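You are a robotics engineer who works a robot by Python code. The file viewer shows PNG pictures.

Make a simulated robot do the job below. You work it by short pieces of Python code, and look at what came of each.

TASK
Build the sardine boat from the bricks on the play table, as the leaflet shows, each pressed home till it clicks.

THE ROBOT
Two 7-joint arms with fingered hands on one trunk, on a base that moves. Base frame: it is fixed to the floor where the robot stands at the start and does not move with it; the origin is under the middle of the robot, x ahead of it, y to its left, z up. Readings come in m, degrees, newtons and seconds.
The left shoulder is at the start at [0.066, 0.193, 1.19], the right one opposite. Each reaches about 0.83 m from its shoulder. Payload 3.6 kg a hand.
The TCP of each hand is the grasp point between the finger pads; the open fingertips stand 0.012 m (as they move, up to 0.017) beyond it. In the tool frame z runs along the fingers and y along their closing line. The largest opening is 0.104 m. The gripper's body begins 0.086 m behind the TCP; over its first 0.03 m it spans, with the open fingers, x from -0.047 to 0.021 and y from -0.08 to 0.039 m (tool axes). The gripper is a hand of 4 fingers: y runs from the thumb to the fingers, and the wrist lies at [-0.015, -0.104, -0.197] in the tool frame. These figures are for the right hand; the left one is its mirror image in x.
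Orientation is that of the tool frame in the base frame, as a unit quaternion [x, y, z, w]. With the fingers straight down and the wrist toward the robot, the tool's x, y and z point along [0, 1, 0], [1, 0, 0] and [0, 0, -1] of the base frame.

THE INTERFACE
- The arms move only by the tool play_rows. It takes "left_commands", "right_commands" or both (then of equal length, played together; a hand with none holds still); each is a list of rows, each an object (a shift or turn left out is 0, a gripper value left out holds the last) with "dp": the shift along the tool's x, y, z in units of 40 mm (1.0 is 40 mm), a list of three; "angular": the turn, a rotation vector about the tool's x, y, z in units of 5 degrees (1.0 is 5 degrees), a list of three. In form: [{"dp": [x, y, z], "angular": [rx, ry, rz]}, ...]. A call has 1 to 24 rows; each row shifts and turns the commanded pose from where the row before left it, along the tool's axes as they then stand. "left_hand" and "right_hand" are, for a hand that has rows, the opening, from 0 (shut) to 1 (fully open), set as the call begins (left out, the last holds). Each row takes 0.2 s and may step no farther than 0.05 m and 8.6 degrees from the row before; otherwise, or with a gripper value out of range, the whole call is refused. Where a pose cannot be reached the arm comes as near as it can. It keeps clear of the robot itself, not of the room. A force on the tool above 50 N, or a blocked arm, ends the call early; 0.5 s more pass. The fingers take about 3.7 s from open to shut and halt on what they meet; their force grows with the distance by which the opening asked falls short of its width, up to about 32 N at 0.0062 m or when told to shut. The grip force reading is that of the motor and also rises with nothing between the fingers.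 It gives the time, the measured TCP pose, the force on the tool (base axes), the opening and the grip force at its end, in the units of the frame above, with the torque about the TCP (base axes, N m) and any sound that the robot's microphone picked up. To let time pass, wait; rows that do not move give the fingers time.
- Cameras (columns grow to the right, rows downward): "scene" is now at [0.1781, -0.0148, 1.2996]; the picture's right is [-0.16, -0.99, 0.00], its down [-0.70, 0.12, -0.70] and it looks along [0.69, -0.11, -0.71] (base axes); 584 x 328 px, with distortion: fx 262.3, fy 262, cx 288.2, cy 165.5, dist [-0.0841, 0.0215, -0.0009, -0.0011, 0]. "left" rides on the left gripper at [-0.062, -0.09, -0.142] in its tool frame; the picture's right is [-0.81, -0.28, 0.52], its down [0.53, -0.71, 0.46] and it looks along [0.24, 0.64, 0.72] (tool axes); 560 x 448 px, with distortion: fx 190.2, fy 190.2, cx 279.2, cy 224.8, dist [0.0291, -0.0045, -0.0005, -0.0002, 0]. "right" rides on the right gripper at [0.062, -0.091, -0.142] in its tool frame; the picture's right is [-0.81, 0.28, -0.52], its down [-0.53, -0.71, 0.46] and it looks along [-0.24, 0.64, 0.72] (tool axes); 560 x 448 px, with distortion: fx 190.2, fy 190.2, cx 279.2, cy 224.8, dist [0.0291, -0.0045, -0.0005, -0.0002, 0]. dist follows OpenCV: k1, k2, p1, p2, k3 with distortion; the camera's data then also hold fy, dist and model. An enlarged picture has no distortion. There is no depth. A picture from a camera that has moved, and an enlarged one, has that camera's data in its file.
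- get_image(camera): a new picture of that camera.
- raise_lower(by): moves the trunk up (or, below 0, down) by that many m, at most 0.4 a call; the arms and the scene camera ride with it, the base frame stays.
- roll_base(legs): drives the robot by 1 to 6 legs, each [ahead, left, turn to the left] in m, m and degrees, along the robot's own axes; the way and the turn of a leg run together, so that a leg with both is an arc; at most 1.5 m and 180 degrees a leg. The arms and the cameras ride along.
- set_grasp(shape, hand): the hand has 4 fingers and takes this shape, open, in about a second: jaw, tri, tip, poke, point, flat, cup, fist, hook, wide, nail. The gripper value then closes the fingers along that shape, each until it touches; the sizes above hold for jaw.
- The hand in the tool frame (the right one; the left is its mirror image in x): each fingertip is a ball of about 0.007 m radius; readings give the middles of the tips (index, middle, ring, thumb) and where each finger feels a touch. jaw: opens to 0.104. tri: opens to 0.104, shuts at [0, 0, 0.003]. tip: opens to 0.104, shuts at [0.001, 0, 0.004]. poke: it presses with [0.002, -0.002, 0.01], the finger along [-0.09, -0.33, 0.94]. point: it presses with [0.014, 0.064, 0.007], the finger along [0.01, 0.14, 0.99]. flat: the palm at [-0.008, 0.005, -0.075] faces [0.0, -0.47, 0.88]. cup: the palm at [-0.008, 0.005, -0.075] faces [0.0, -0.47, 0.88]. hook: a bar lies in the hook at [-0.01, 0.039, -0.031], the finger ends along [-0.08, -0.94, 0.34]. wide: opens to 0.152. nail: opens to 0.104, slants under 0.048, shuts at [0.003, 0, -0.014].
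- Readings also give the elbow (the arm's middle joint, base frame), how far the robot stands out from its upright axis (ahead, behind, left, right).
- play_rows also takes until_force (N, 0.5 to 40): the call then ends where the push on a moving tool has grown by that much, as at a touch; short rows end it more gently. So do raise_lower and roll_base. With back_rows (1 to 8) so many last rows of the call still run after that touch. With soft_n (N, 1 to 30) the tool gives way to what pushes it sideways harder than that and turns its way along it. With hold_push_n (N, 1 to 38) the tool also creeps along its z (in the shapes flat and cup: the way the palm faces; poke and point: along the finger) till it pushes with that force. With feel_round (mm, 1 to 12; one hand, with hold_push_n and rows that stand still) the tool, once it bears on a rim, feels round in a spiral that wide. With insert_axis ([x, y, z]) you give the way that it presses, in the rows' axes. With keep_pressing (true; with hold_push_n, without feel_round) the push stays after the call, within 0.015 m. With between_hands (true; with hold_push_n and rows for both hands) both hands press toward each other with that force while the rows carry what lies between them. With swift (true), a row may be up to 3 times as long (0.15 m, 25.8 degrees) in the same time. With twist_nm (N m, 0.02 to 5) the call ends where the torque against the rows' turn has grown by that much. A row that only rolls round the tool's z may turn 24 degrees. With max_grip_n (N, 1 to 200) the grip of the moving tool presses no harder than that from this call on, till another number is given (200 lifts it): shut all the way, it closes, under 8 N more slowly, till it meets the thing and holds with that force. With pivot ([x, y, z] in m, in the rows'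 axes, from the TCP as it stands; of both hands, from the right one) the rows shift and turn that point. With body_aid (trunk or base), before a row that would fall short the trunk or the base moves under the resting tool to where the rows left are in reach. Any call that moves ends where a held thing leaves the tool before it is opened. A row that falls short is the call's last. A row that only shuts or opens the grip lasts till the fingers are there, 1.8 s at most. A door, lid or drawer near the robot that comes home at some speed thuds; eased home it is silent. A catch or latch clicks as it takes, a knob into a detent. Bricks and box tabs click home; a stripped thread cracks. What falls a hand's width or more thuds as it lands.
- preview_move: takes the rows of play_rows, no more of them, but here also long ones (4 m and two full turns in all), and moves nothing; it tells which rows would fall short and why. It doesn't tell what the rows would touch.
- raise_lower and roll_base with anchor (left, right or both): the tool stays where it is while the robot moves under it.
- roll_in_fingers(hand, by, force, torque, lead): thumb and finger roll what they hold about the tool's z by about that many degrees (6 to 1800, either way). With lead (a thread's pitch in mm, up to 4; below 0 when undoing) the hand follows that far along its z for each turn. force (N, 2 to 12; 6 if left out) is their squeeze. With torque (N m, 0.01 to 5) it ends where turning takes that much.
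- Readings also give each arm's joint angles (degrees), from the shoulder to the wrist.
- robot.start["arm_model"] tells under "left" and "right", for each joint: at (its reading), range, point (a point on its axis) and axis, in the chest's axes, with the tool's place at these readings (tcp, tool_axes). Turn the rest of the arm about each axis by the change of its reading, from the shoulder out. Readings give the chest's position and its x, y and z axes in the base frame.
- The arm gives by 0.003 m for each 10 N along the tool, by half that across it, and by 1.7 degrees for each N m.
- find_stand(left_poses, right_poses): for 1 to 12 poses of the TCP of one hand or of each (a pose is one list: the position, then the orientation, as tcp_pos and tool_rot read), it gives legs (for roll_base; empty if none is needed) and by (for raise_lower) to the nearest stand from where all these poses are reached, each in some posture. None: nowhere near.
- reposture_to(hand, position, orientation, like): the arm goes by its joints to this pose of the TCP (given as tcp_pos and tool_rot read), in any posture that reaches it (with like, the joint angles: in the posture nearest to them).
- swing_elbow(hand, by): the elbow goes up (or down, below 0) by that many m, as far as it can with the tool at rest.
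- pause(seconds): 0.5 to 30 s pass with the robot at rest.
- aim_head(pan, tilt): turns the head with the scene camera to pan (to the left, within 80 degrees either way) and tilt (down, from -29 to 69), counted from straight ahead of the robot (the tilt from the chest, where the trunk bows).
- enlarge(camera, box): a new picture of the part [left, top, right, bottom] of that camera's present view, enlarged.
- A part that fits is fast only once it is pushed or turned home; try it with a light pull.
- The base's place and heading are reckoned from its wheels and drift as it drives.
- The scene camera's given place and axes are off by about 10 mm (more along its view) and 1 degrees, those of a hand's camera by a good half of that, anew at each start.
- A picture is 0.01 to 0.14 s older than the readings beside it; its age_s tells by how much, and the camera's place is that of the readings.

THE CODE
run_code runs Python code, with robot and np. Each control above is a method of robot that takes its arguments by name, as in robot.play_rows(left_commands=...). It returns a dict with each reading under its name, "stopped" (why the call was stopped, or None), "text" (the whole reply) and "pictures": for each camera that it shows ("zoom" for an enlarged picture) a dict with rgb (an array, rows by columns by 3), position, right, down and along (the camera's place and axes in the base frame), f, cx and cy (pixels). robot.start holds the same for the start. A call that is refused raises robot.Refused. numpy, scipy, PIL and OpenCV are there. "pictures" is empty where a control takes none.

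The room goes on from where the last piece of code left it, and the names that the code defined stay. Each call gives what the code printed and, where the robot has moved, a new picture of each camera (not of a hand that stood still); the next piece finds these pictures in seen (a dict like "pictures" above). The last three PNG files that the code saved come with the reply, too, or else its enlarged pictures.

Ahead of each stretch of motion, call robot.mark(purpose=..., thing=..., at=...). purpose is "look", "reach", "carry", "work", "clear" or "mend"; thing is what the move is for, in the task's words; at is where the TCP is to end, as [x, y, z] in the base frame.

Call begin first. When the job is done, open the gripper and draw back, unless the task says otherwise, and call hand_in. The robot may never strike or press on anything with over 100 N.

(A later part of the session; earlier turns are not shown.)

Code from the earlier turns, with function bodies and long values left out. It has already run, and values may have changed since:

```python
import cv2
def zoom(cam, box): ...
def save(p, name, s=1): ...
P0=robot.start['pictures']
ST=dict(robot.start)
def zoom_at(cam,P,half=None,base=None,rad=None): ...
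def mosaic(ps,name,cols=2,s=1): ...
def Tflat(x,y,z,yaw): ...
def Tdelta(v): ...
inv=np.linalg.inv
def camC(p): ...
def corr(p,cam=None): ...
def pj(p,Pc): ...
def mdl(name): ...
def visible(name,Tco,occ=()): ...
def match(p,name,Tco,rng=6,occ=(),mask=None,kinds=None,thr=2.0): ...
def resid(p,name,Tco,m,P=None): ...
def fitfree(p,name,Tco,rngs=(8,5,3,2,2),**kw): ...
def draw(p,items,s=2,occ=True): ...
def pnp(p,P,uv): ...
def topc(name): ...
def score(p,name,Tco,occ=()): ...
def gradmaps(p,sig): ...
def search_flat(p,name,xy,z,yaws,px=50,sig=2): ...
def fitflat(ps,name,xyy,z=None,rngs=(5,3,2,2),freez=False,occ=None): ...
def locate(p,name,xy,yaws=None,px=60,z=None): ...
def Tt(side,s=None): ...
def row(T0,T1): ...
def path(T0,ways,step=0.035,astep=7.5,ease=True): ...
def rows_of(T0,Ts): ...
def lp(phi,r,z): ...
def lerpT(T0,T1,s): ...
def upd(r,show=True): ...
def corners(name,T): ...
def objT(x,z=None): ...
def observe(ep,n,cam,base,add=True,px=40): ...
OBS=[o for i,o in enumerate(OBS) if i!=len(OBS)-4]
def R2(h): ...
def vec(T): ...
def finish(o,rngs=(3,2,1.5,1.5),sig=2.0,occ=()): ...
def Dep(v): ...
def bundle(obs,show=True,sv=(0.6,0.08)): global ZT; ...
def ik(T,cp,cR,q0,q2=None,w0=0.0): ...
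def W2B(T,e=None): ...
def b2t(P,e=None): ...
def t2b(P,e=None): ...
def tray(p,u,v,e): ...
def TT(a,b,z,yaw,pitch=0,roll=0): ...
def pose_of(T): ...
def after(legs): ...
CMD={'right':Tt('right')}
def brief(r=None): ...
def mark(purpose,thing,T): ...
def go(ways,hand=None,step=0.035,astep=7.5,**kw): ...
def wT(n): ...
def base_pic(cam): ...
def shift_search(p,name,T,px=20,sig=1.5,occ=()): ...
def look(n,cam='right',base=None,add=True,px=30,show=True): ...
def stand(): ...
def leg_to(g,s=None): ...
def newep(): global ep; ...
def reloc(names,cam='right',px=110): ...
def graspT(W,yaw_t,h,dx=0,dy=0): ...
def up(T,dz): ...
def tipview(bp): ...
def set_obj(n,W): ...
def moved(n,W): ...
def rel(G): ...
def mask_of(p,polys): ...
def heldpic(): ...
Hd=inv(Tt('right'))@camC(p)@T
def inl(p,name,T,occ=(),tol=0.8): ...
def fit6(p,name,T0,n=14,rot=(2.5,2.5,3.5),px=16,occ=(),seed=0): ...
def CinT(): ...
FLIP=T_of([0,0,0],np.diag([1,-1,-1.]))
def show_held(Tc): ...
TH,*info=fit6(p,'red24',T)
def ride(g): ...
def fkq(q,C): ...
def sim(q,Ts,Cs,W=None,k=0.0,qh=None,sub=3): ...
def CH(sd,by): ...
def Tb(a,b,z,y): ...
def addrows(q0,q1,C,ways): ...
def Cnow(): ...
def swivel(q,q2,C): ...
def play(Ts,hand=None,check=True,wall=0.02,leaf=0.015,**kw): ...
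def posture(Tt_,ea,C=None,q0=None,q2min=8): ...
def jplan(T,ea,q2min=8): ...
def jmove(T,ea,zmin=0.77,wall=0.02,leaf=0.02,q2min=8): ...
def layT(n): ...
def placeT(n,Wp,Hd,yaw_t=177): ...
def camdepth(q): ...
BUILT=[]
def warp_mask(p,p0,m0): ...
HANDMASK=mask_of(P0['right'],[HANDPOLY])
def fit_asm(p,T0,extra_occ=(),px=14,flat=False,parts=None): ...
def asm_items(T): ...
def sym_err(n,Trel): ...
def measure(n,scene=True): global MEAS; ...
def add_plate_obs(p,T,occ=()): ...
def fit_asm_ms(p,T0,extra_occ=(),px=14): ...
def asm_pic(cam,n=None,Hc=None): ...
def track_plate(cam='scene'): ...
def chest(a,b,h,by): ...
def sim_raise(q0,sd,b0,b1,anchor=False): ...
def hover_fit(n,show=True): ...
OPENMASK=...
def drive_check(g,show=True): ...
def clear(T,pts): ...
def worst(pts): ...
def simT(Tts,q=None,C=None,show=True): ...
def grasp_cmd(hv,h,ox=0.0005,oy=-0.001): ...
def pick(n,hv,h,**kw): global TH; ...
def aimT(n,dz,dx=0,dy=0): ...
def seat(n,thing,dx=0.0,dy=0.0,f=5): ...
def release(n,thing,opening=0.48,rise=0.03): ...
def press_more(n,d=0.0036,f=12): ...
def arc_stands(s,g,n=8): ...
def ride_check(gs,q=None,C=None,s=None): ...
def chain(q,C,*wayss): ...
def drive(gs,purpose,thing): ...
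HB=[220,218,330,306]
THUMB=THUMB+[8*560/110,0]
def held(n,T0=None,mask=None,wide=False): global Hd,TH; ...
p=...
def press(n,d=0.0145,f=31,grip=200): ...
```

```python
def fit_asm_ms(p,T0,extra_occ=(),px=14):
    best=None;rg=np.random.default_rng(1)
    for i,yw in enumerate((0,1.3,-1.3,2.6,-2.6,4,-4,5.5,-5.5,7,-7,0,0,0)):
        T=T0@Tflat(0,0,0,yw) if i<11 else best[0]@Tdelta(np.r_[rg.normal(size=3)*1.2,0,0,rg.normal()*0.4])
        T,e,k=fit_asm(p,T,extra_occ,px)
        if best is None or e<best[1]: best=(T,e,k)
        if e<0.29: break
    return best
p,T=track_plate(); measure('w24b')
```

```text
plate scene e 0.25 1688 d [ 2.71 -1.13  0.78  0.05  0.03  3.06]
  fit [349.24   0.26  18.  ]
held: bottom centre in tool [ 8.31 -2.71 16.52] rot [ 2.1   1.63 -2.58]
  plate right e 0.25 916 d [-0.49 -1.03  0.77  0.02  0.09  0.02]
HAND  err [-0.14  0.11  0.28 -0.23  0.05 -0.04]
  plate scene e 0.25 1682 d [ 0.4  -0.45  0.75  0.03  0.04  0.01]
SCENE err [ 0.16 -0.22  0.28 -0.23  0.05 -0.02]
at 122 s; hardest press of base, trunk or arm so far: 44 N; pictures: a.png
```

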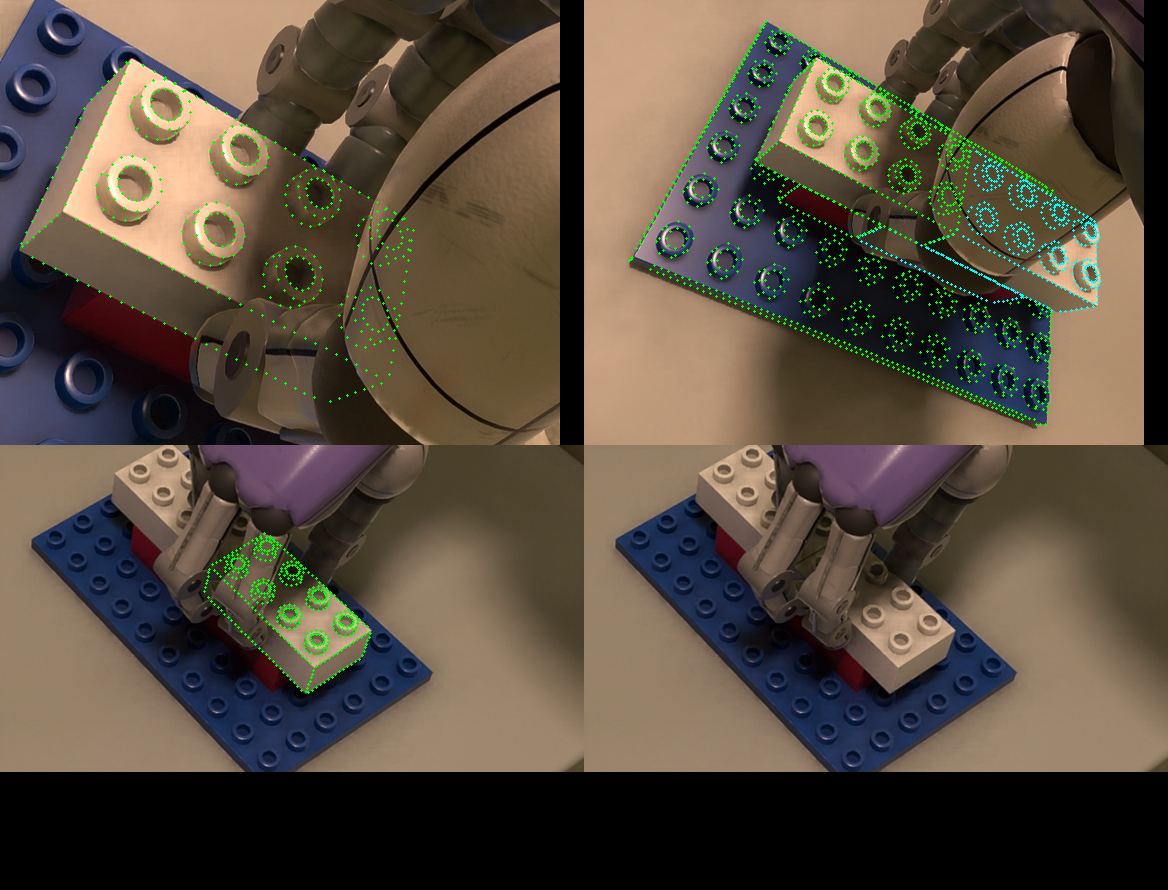

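```python
r=release('w24b','second white 2x4 brick',opening=0.44)
G=graspT(wT('or24'),123,0.011)
mark('reach','orange 2x4 plate',G)
r=go([up(CMD['right'],0.032),TT(.395,.25,.79,145),up(G,0.022)])
p,T=track_plate(); mosaic([draw(p,asm_items(T),1),p],'b.png')
hv=hover_fit('or24')
```

```text
t 125.1 tcp_t [0.3965 0.1151 0.762 ] yaw_t 178.0 elbow_t [ 0.447 -0.162  0.98 ] q [21.7, 47.1, 13.1, 81.4, 86.1, -91.8, -96.2]
  F [0.3, 0.2, 0.9] M [0.01, -0.01, 0.01] open 0.0457 grip 0.0 tips [[0.0091, 0.0302, 0.004], [-0.0085, 0.0296, 0.0044], [-0.0247, -0.0076, -0.0566], [0.0001, -0.0313, 0.0034]]
  > right_mean force: [-0.01, 0.02, 0.61]
  > hardest press of base, trunk or arm so far: 44 N
  > stops so far: 2
  sim: wall 0.054 bulb (worst 0.015) leaf 0.127 knuck table 0.161 err 0.000 elbow [ 0.377 -0.025  0.984] q [ 57.  35.  -0.  52.  59. -63. -53.] min q2,q4,q6 [ 35.  52. -93.]
t 127.6 tcp_t [0.3885 0.3322 0.753 ] yaw_t 122.8 elbow_t [ 0.379 -0.026  0.986] q [57.5, 35.3, -1.0, 51.6, 59.3, -63.4, -53.4]
  F [0.6, -0.4, 0.2] M [-0.02, -0.01, 0.03] open 0.0457 grip 0.0 tips [[0.0091, 0.0302, 0.004], [-0.0085, 0.0296, 0.0044], [-0.0247, -0.0076, -0.0566], [0.0001, -0.0313, 0.0034]]
  > hardest press of base, trunk or arm so far: 44 N
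  > stops so far: 2
  plate scene e 0.25 1932 d [-1.48  0.09  1.19 -0.02 -0.06 -0.82]
or24 d [-0.54  0.8   0.67] dyaw 0.09 e 0.27 336 inl 330
held: bottom centre in tool [ 1.36 -0.16 35.  ] rot [   0.19   -0.05 -179.87]
at 128 s; hardest press of base, trunk or arm so far: 44 N; pictures: scene, right, b.png, a.png
```

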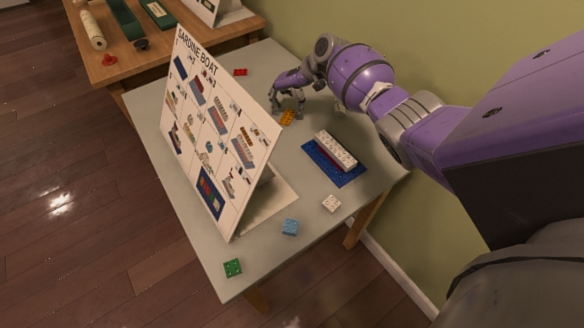

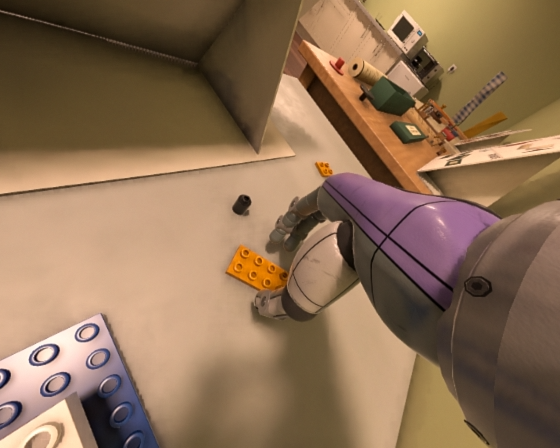

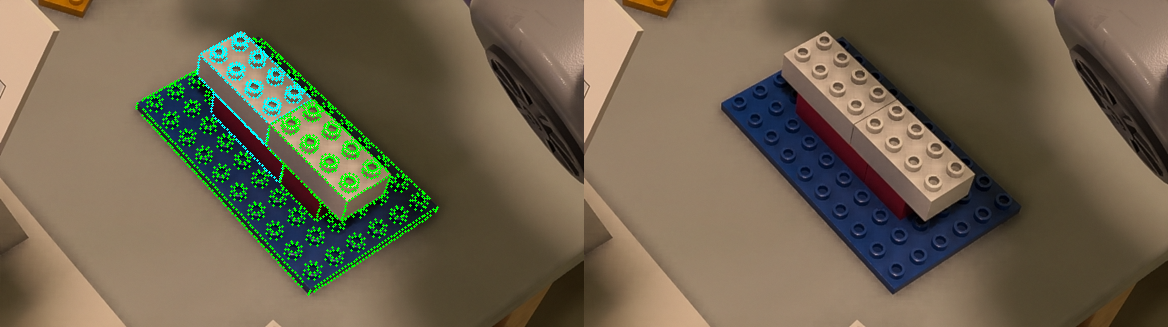

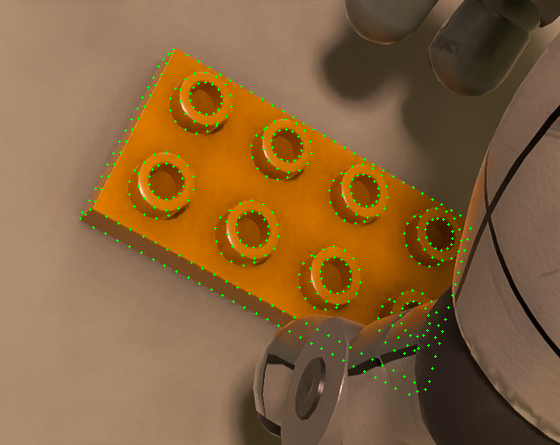

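```python
def touch_down(n,hv,hs=(28,21,17.5,15.5,14,12.5,11,9.5,8,6.5),f=3,**kw):
    r=play([grasp_cmd(hv,h*1e-3,**kw) for h in hs],until_force=f,wall=0.01);return r
r=touch_down('or24',hv,ox=0.0)
hv2=hover_fit('or24')
```

```text
sim: wall 0.112 wrist (worst 0.090) leaf 0.124 fore table 0.144 err 0.000 elbow [ 0.368 -0.018  0.983] q [ 59.  33.  -1.  45.  60. -60. -58.] min q2,q4,q6 [ 33.  45. -62.]
t 129.7 tcp_t [0.3864 0.3333 0.7323] yaw_t 122.4 elbow_t [ 0.373 -0.021  0.982] q [58.2, 33.9, -1.1, 47.1, 59.5, -60.4, -56.4]
  F [-0.1, -0.2, 0.7] M [-0.01, 0.03, 0.04] open 0.0456 grip 0.0 tips [[0.0091, 0.0302, 0.004], [-0.0085, 0.0296, 0.0044], [-0.0247, -0.0076, -0.0566], [0.0001, -0.0313, 0.0034]]
  > hardest press of base, trunk or arm so far: 44 N
  > stops so far: 2
  > stopped in row 7 (right hand): the force on the tool changed by as much as was asked; the commanded pose now lies on the row's line, as far along as the tool got
or24 d [-0.03  1.69 -0.98] dyaw 0.17 e 0.26 303 inl 323
held: bottom centre in tool [ 0.19 -0.84 13.73] rot [  0.23  -0.04 179.66]
at 130 s; hardest press of base, trunk or arm so far: 44 N; pictures: scene, right, a.png
```

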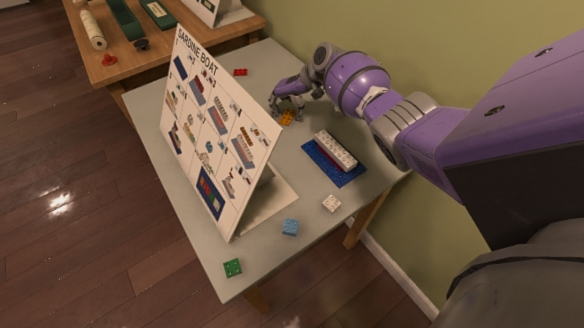

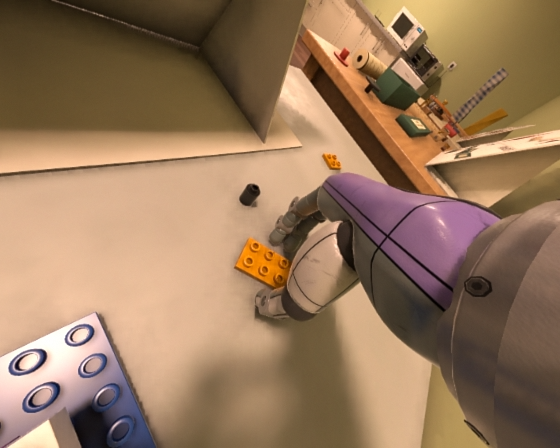

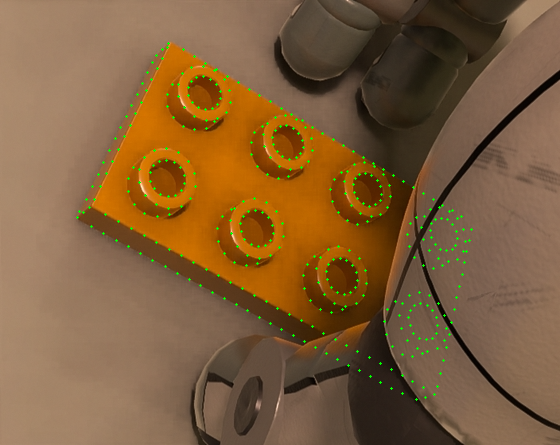

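```python
r=play([CMD['right']]*6,hand=0.0,check=False,max_grip_n=10,hold_push_n=3)
p=held('or24',hv2['T']); ims=[draw(p,[('or24',TH)],1)]
mark('carry','orange 2x4 plate',up(CMD['right'],0.03))
r=play([up(CMD['right'],z) for z in (0.004,0.011,0.02,0.03)],check=False)
p=held('or24'); ims+=[draw(p,[('or24',TH)],1)]; mosaic(ims,'a.png')
```

```text
t 132.1 tcp_t [0.3877 0.3327 0.7336] yaw_t 122.3 elbow_t [ 0.374 -0.019  0.986] q [58.1, 34.0, -1.0, 47.5, 59.4, -60.7, -56.1]
  F [-1.3, -1.1, 3.6] M [-0.05, -0.01, -0.03] open 0.0211 grip 5.1 tips [[0.0087, 0.0152, 0.0032], [-0.0096, 0.0171, 0.002], [-0.0254, -0.007, -0.0603], [-0.0003, -0.0231, 0.0028]]
  > right_mean force: [-0.53, -0.84, 3.88]
  > right_touch: [[0.0082, 0.0123, 0.0081], [-0.0083, 0.0125, 0.0077], -, [-0.0002, -0.0191, 0.0082]]
  > hardest press of base, trunk or arm so far: 44 N
  > stops so far: 2
  fit [267.6    0.35  18.  ]
held: bottom centre in tool [ 0.66 -3.39 15.62] rot [  0.3   -0.3  177.95]
t 133.1 tcp_t [0.3861 0.3331 0.7583] yaw_t 122.3 elbow_t [ 0.38  -0.024  0.983] q [56.7, 35.6, -0.8, 53.8, 58.8, -63.7, -51.5]
  F [0.0, 0.3, -0.7] M [0.03, 0.0, 0.04] open 0.0067 grip 0.1 tips [[0.0079, 0.0084, 0.0034], [-0.009, 0.011, 0.0041], [-0.0241, -0.007, -0.0561], [-0.0002, -0.0132, 0.0034]]
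  > hardest press of base, trunk or arm so far: 44 N
  > stops so far: 2
  > stopped in row 4 (right hand): the held thing left the tool; the commanded pose is now the measured one
  fit [103.13   0.53   2.  ]
held: bottom centre in tool [-0.54 -5.76 21.17] rot [  8.71  -4.33 179.26]
at 133 s; hardest press of base, trunk or arm so far: 44 N; pictures: scene, right, a.png
```

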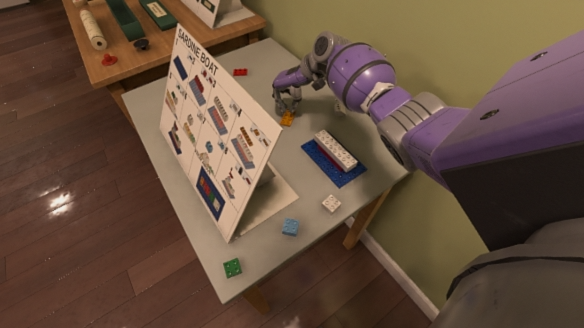

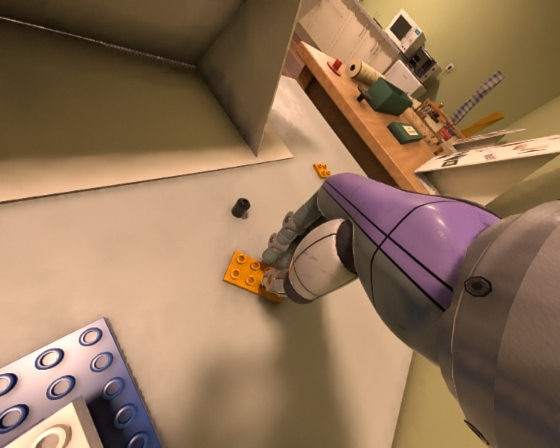

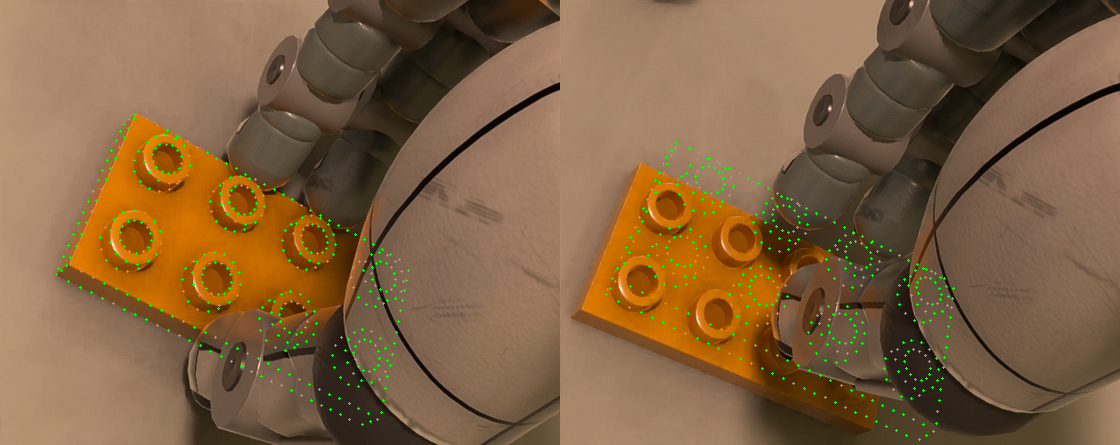

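```python
mark('mend','orange 2x4 plate',CMD['right'])
r=upd(robot.set_grasp(shape='nail',hand='right'),False); brief(r)
r=play([CMD['right']],hand=0.41,check=False,max_grip_n=200)
bp=base_pic('right'); o=look('or24',base=bp,add=False,px=45); set_obj('or24',o['flat']); OBS=[x for x in OBS if x['key'][1]!='or24']
im,ptip=tipview(bp); ps=zoom_at('scene',corners('or24',wT('or24'))+[0,0,.015],base=base_pic('scene'))
mosaic([draw(o['p'],[('or24',o['T'])],1),cv2.resize(im,None,fx=.5,fy=.5)],'a.png'); save(ps,'b.png',2)
```

```text
t 134.1 tcp_t [0.3861 0.3331 0.7585] yaw_t 122.3 elbow_t [ 0.38  -0.024  0.983] q [56.7, 35.6, -0.8, 53.8, 58.8, -63.7, -51.5]
  F [-0.8, 0.2, -0.1] M [-0.03, -0.02, 0.0] open 0.0942 grip 0.0 tips [[0.0011, 0.0566, 0.0031], [-0.0084, -0.0045, -0.044], [-0.0246, -0.0061, -0.0549], [-0.0001, -0.0567, 0.0024]]
  > hardest press of base, trunk or arm so far: 44 N
  > stops so far: 2
t 135.8 tcp_t [0.386  0.3332 0.7584] yaw_t 122.4 elbow_t [ 0.38  -0.024  0.983] q [56.7, 35.6, -0.8, 53.8, 58.8, -63.7, -51.5]
  F [0.6, -0.5, 0.9] M [-0.02, 0.01, 0.01] open 0.0425 grip 0.1 tips [[0.0007, 0.0283, -0.014], [-0.0097, -0.0043, -0.0467], [-0.0246, -0.0061, -0.0549], [0.0009, -0.0288, -0.0142]]
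  > right_mean force: [0.08, -0.05, -0.02]
  > hardest press of base, trunk or arm so far: 44 N
  > stops so far: 2
or24 right d [-2.51 -1.56 -3.07] dyaw 0.46 e 0.63 255
at 136 s; hardest press of base, trunk or arm so far: 44 N; pictures: scene, right, a.png, b.png
```

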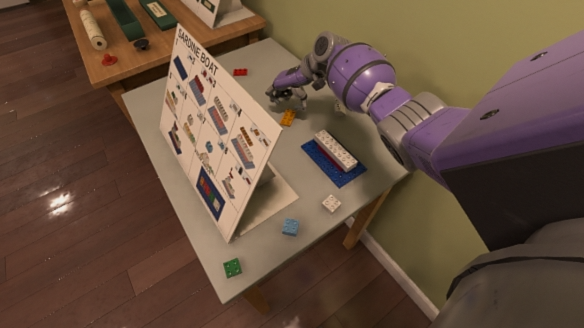

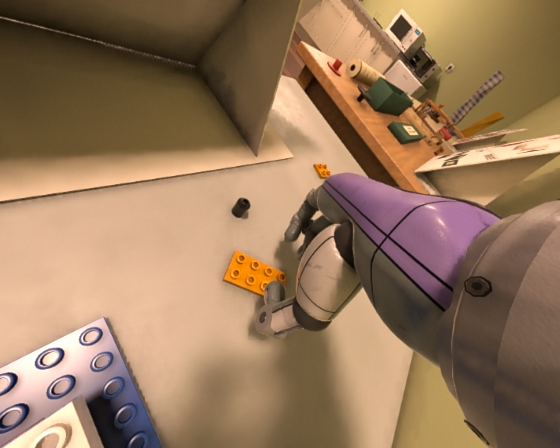

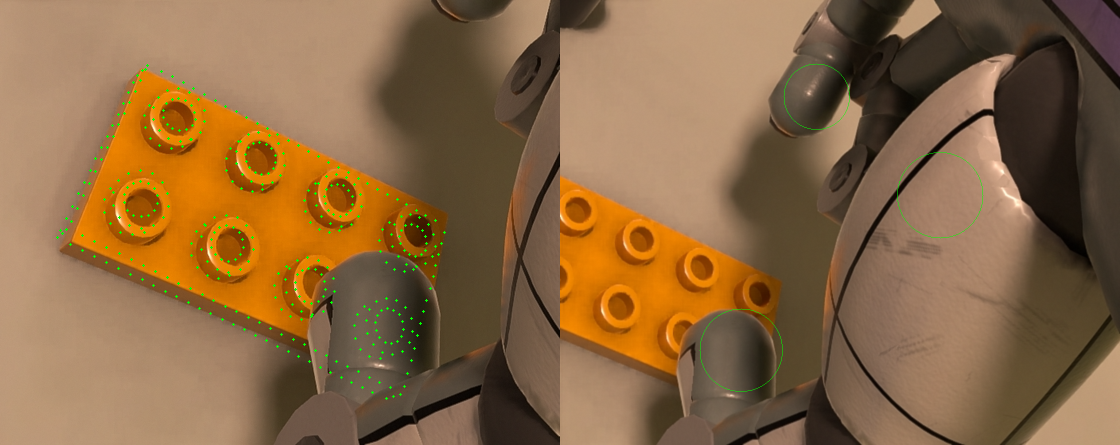

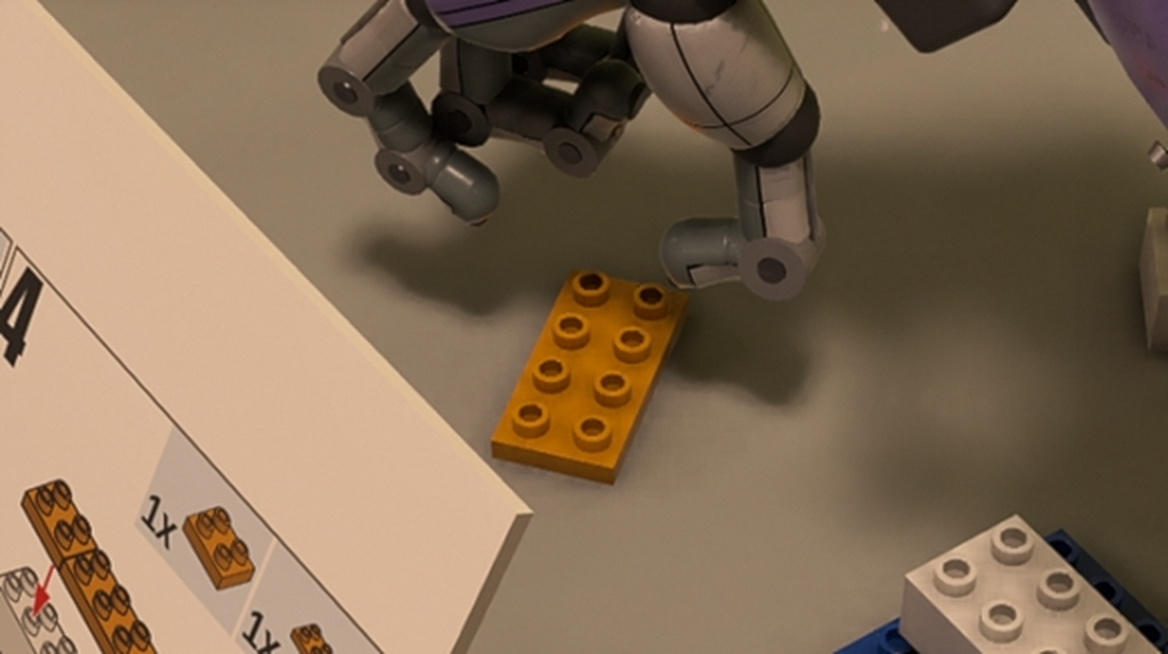

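```python
NAILMASK=mask_of(P0['right'],[[(264,286),(272,280),(284,283),(286,298),(294,292),(296,258),(300,243),(284,243),(283,232),(305,190),(328,172),(560,180),(560,448),(440,448),(420,365),(352,295),(325,333),(275,340),(253,330),(255,312)]])
def hover_fit(n,show=True):
    bp=base_pic('right');W=wT(n);p=zoom_at('right',corners(n,W),base=bp);p['mask']=warp_mask(p,bp,NAILMASK if ST['right_shape']=='nail' else OPENMASK);best=None
    for yw in (0,2,-2,4,-4,7,-7):
        T=shift_search(p,n,inv(camC(p))@W@Tflat(0,0,0,yw),40);Wb=camC(p)@T
        x,e,k=fitflat([p],n,[Wb[0,3],Wb[1,3],np.degrees(np.arctan2(Wb[1,0],Wb[0,0]))],z=Wb[2,3],freez=n!='black',rngs=(6,4,3,2,2));Wf=objT(x,x[3]);T=inv(camC(p))@Wf;s=inl(p,n,T)
        if best is None or s>best[0]: best=(s,Wf,T,e,k)
    s,Wf,T,e,k=best
    print(n,'d',((Wf-W)[:3,3]*1e3).round(2),'dyaw %.2f'%vec(inv(W)@Wf)[5],'e',e,k,'inl %.0f'%s);show_held(T)
    if show: save(draw(p,[(n,T)],1),'a.png')
    return dict(p=p,T=T,W=Wf,Wc=CMD['right']@CinT()@T,e=e,k=k,d=np.linalg.norm((Wf-W)[:3,3]),s=s)
hv=hover_fit('or24')
assert hv['e']<0.4
r=touch_down('or24',hv,hs=(33,24,15,8,3,0.5,-1,-2.5,-4,-5.5,-7,-8.5),ox=0.0012,oy=-0.0003)
hv2=hover_fit('or24')
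save(zoom_at('scene',corners('or24',wT('or24')),base=base_pic('scene')),'b.png',2)
```

```text
or24 d [-0.34 -0.72 -0.43] dyaw 4.20 e 0.27 342 inl 364
held: bottom centre in tool [ 1.21 -3.13 39.54] rot [  0.25   0.01 175.09]
  sim: wall 0.104 wrist (worst 0.088) leaf 0.111 elbow table 0.133 err 0.000 elbow [0.362 0.    0.996] q [ 64.  32.  -2.  34.  62. -60. -69.] min q2,q4,q6 [ 32.  34. -65.]
t 139.3 tcp_t [0.3873 0.3291 0.7125] yaw_t 127.2 elbow_t [ 0.365 -0.005  0.992] q [62.4, 32.8, -1.4, 36.6, 62.5, -60.1, -68.3]
  F [0.1, 0.9, 1.5] M [0.02, 0.02, -0.04] open 0.0438 grip 0.1 tips [[0.0007, 0.0283, -0.014], [-0.0097, -0.0043, -0.0467], [-0.0246, -0.0061, -0.0549], [0.0007, -0.0302, -0.0151]]
  > right_touch: [[0.0055, 0.0251, -0.0072], -, -, -]
  > hardest press of base, trunk or arm so far: 44 N
  > stops so far: 2
  > stopped in row 12 (right hand): the force on the tool changed by as much as was asked; the commanded pose now lies on the row's line, as far along as the tool got
or24 d [ 0.1  -0.46 -0.04] dyaw 4.30 e 0.27 306 inl 346
held: bottom centre in tool [ 1.45 -0.06 -5.11] rot [  0.23   0.07 179.82]
at 139 s; hardest press of base, trunk or arm so far: 44 N; pictures: scene, right, a.png, b.png
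```

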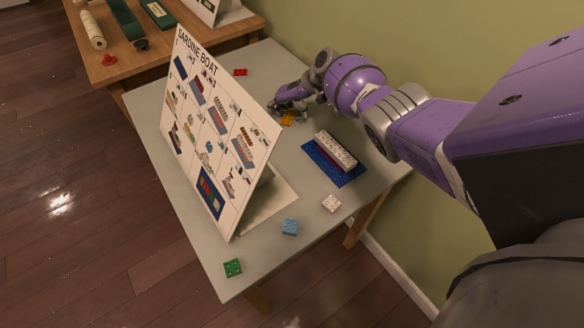

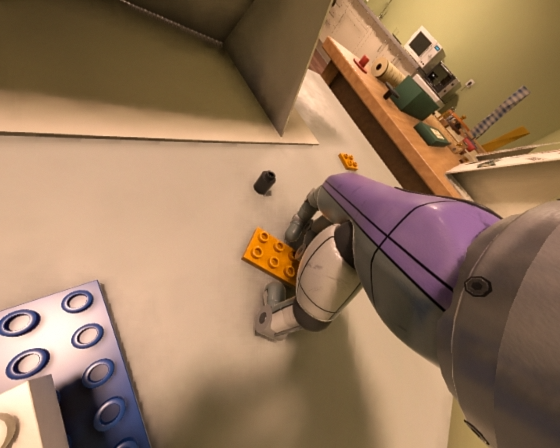

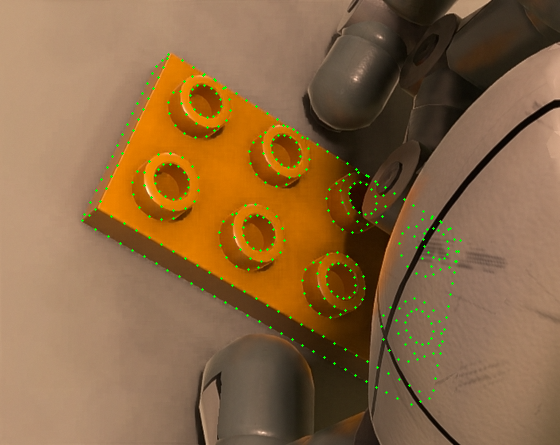

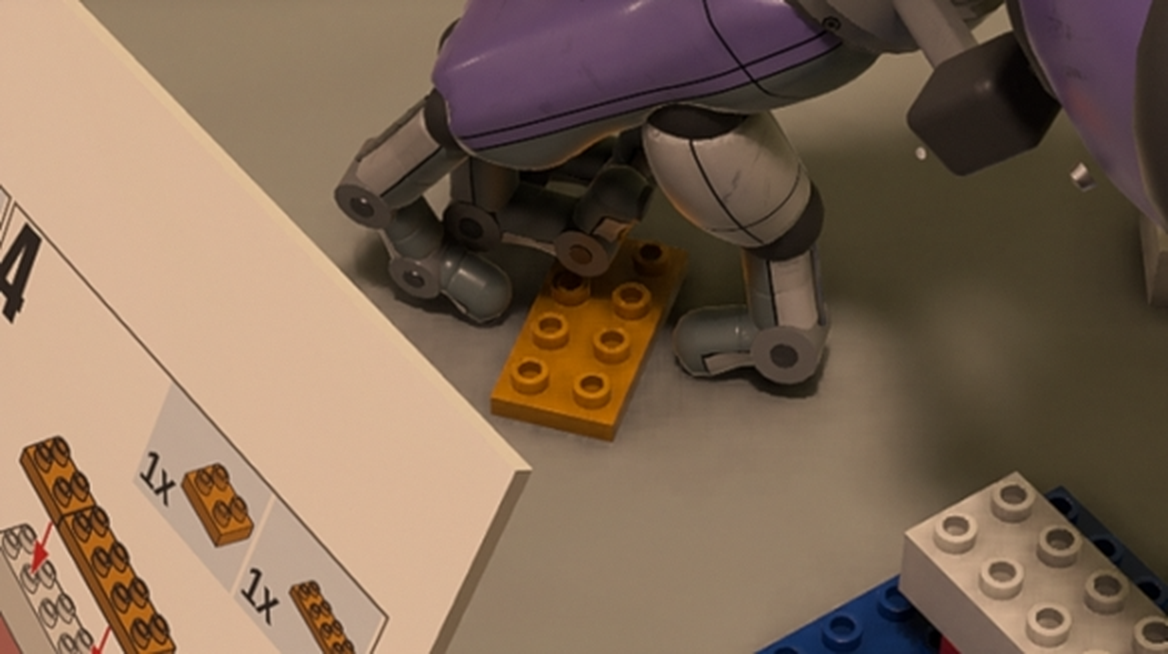

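```python
r=play([CMD['right']]*6,hand=0.0,check=False,max_grip_n=5,hold_push_n=3)
HBT=list(HB); HBN=[226,208,326,288]
def heldpic():
    p=dict(zoom('right',HBN if ST['right_shape']=='nail' else HBT)); p['cam']='right'; return p
p=heldpic(); save(p,'a.png',2); save(zoom_at('scene',corners('or24',wT('or24')),base=base_pic('scene')),'b.png',2)
```

```text
t 141.8 tcp_t [0.3876 0.3295 0.7126] yaw_t 127.2 elbow_t [ 0.364 -0.006  0.994] q [62.7, 32.8, -1.4, 36.2, 62.5, -60.1, -68.6]
  F [-0.4, -0.8, 1.9] M [0.0, -0.01, 0.0] open 0.0263 grip 4.8 tips [[0.0028, 0.0197, -0.0141], [-0.0088, -0.0026, -0.0571], [-0.0257, -0.0051, -0.0642], [0.0024, -0.0232, -0.0152]]
  > right_mean force: [-0.36, -0.88, 3.37]
  > right_touch: [[0.0004, 0.0145, -0.0103], -, -, [0.0001, -0.0167, -0.0096]]
  > hardest press of base, trunk or arm so far: 44 N
  > stops so far: 2
at 142 s; hardest press of base, trunk or arm so far: 44 N; pictures: scene, right, a.png, b.png
```

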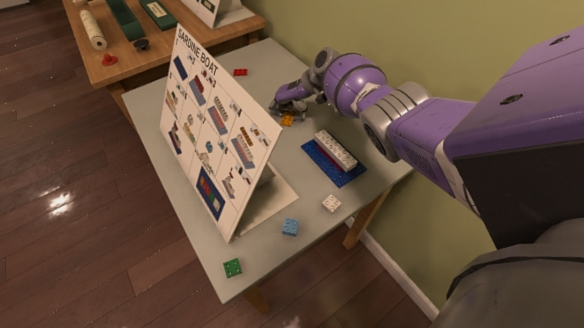

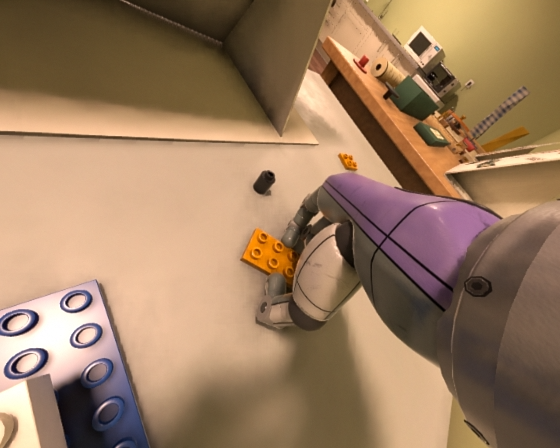

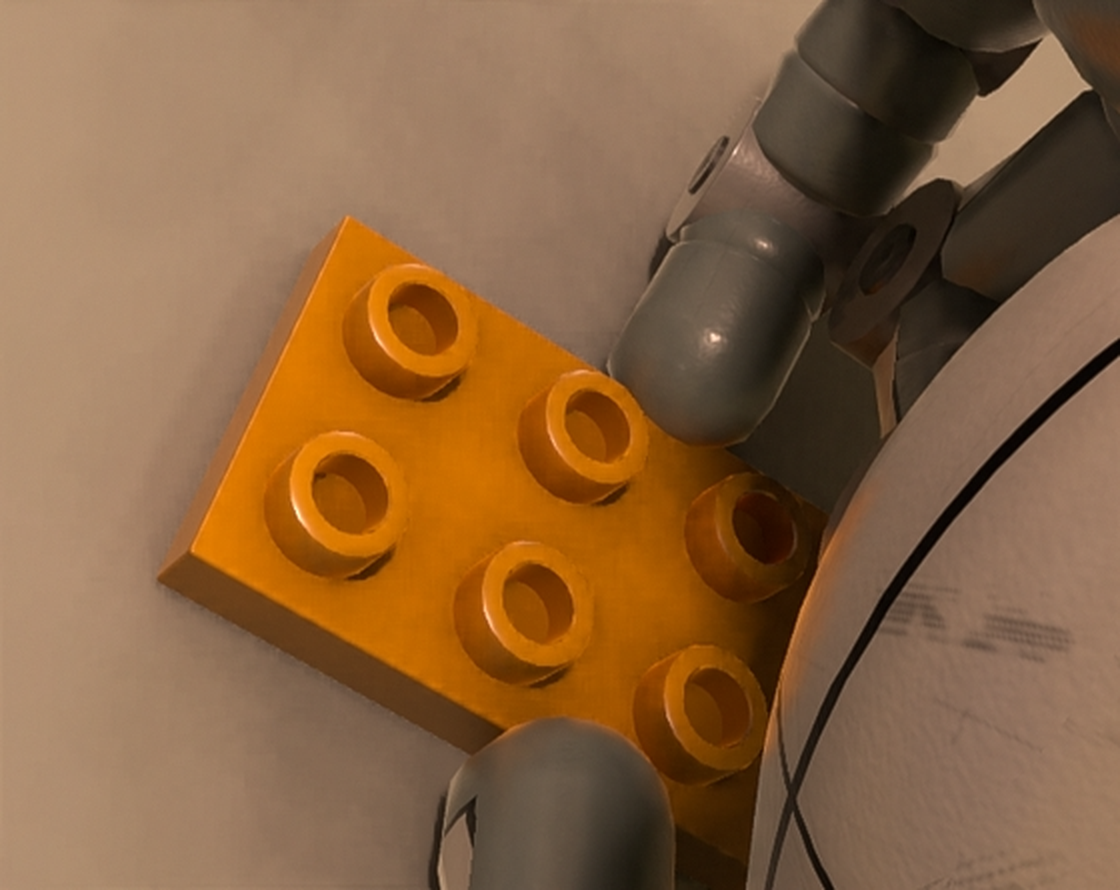

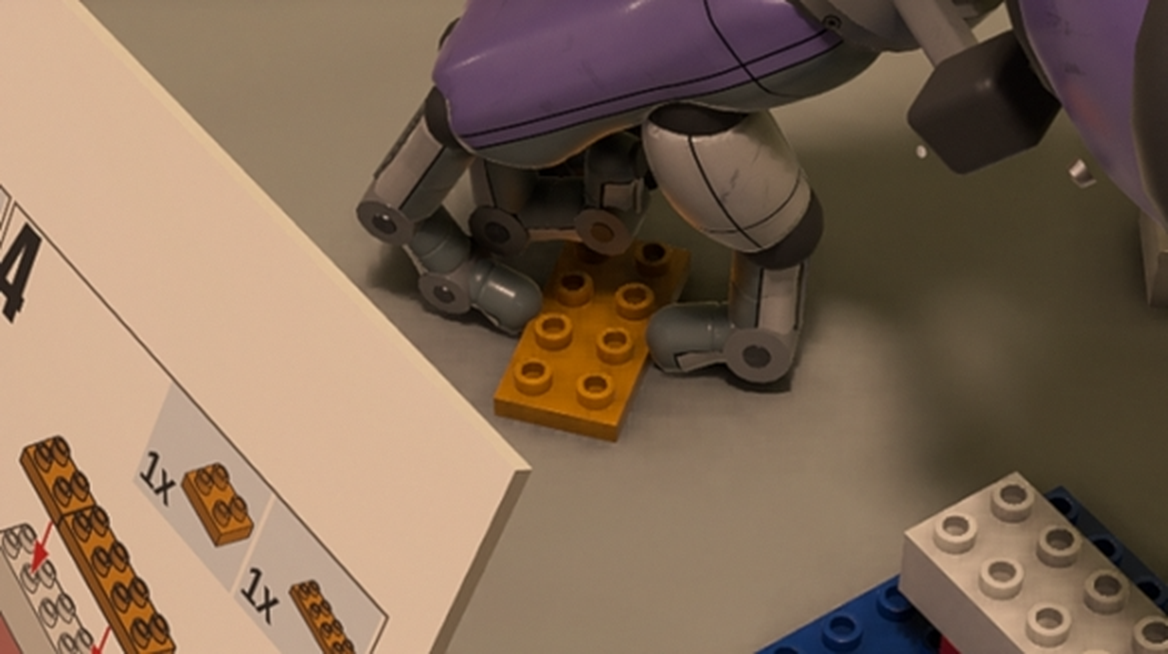

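```python
NTHUMB=[np.array([(425,896),(435,780),(500,722),(570,705),(640,735),(685,800),(745,800),(790,610),(870,440),(740,455),(660,440),(600,370),(660,220),(820,0),(1120,0),(1120,896)])/2]
def held(n,T0=None,wide=False):
    global TH,Hd
    p=heldpic();nail=ST['right_shape']=='nail';p['mask']=mask_of(p,NTHUMB if nail else [THUMB]);T0=TH if T0 is None else T0
    res=[fit6(p,n,T0)]
    if wide or res[0][2]>0.33 or res[0][3]<8:
        res+=[fit6(p,n,T0@Tflat(0,0,0,a),seed=1) for a in (-9,9)]
        if nail:
            ax=(CinT()@T0)[1,:3];res+=[fit6(p,n,T0@Tdelta(np.r_[0,0,0,ax*a]),seed=1) for a in (-16,-8,8,16)]
    TH,*info=max(res,key=lambda x:x[1]);print('  fit',np.round(info[:3],2));Hd=show_held(TH);return p
held('or24',hv2['T'])
mark('carry','orange 2x4 plate',up(CMD['right'],0.032))
r=play([up(CMD['right'],z) for z in (0.004,0.011,0.019,0.027,0.035)],check=False)
p=held('or24'); save(draw(p,[('or24',TH)],1),'a.png'); save(zoom_at('scene',corners('or24',Tt('right')@Hd),base=base_pic('scene')),'b.png',1)
```

```text
fit [293.89   0.27  17.  ]
held: bottom centre in tool [ 1.89 -0.99 -5.12] rot [  0.32  -0.14 179.8 ]
t 143.2 tcp_t [0.3878 0.3308 0.7482] yaw_t 127.2 elbow_t [ 0.377 -0.017  0.99 ] q [59.4, 35.1, -1.3, 47.4, 61.4, -64.6, -60.4]
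  F [0.9, 0.1, -0.8] M [0.0, -0.01, -0.01] open 0.0258 grip 4.7 tips [[0.0033, 0.0205, -0.0133], [-0.0088, -0.0026, -0.0571], [-0.0257, -0.0051, -0.0642], [0.0025, -0.0218, -0.0147]]
  > right_touch: [[0.0004, 0.0157, -0.01], -, -, [0.0001, -0.0171, -0.0092]]
  > hardest press of base, trunk or arm so far: 44 N
  > stops so far: 2
  fit [294.24   0.27  17.  ]
held: bottom centre in tool [ 1.77 -0.97 -4.2 ] rot [  0.4   -3.98 179.8 ]
at 143 s; hardest press of base, trunk or arm so far: 44 N; pictures: scene, right, a.png, b.png
```

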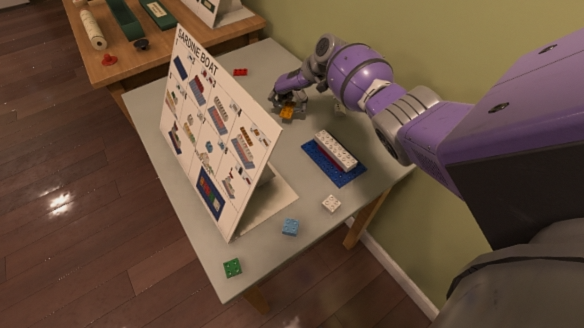

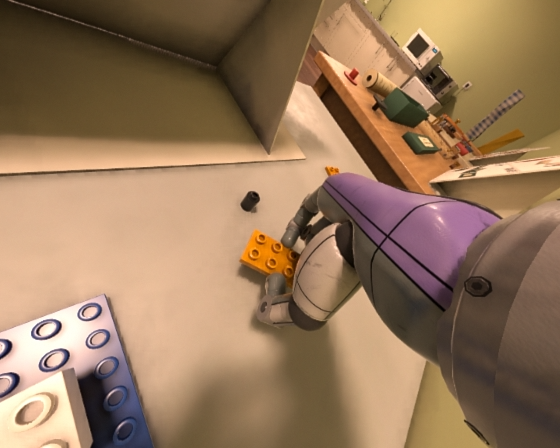

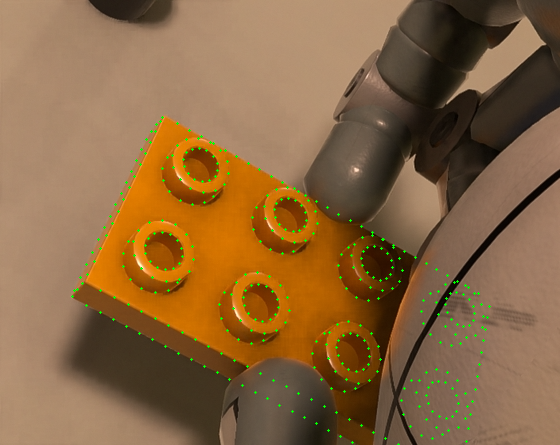

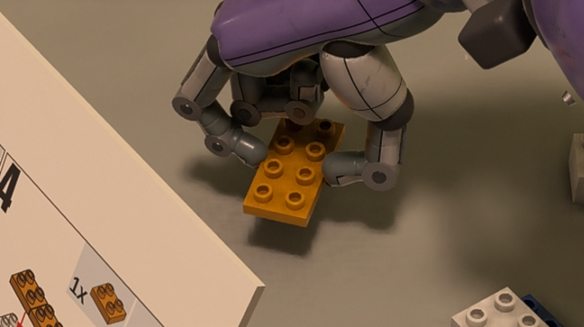

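```python
NAILMASK2=mask_of(P0['right'],[[(264,278),(272,271),(285,274),(290,270),(295,250),(281,246),(281,232),(305,190),(328,172),(560,180),(560,448),(440,448),(420,365),(352,295),(325,333),(275,334),(253,322),(255,305)]])
def asm_pic(cam,n=None,Hc=None):
    bp=base_pic(cam);Wp=wT('plate');pts=np.concatenate([corners('plate',Wp)]+[corners(k,Wp@layT(k)) for k in BUILT]);p=zoom_at(cam,pts,base=bp)
    if cam=='right': p['mask']=warp_mask(p,bp,NAILMASK2 if ST['right_shape']=='nail' else HANDMASK)
    T,e,k=fit_asm_ms(p,inv(camC(p))@Wp,[(n,Hc)] if n else (),px=14 if cam=='right' else 9);print('  plate',cam,'e',e,k,'d',vec(inv(Wp)@camC(p)@T).round(2));return p,T
def level(Hd):
    yw=np.degrees(np.arctan2((Hd@inv(FLIP))[1,0],(Hd@inv(FLIP))[0,0]));return Tflat(*Hd[:3,3],yw)@FLIP
G=placeT('or24',wT('plate'),level(Hd))
mark('carry','orange 2x4 plate',G)
r=go([TT(.393,.27,.785,148),up(G,0.018)],step=0.03)
measure('or24')
```

```text
sim: wall 0.060 bulb (worst 0.026) leaf 0.123 knuck table 0.166 err 0.000 elbow [ 0.449 -0.128  0.989] q [ 31.  49.   7.  77.  84. -95. -94.] min q2,q4,q6 [ 36.  51. -95.]
t 145.5 tcp_t [0.3998 0.1413 0.7767] yaw_t 179.5 elbow_t [ 0.449 -0.128  0.987] q [31.1, 48.8, 6.8, 76.6, 84.4, -94.7, -94.9]
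  F [0.1, 0.0, -0.7] M [-0.02, -0.04, 0.02] open 0.0257 grip 5.2 tips [[0.0033, 0.0205, -0.0133], [-0.0088, -0.0026, -0.0571], [-0.0257, -0.0051, -0.0642], [0.0025, -0.0218, -0.0147]]
  > right_touch: [[0.001, 0.0149, -0.0099], -, -, [0.0005, -0.017, -0.0084]]
  > hardest press of base, trunk or arm so far: 44 N
  > stops so far: 2
  fit [291.76   0.43   8.  ]
held: bottom centre in tool [ 1.74 -1.12 -4.26] rot [   0.97   -4.65 -179.93]
  plate right e 0.25 965 d [-0.48 -0.7  -1.26  0.05 -0.05  0.  ]
HAND  err [-0.41  2.33 17.12  0.71  4.55 -0.26]
  plate scene e 0.25 1773 d [ 0.46 -0.64  0.81 -0.05 -0.05  0.01]
SCENE err [-0.12  1.63 17.12  0.71  4.55 -0.22]
at 145 s; hardest press of base, trunk or arm so far: 44 N; pictures: scene, right, a.png
```

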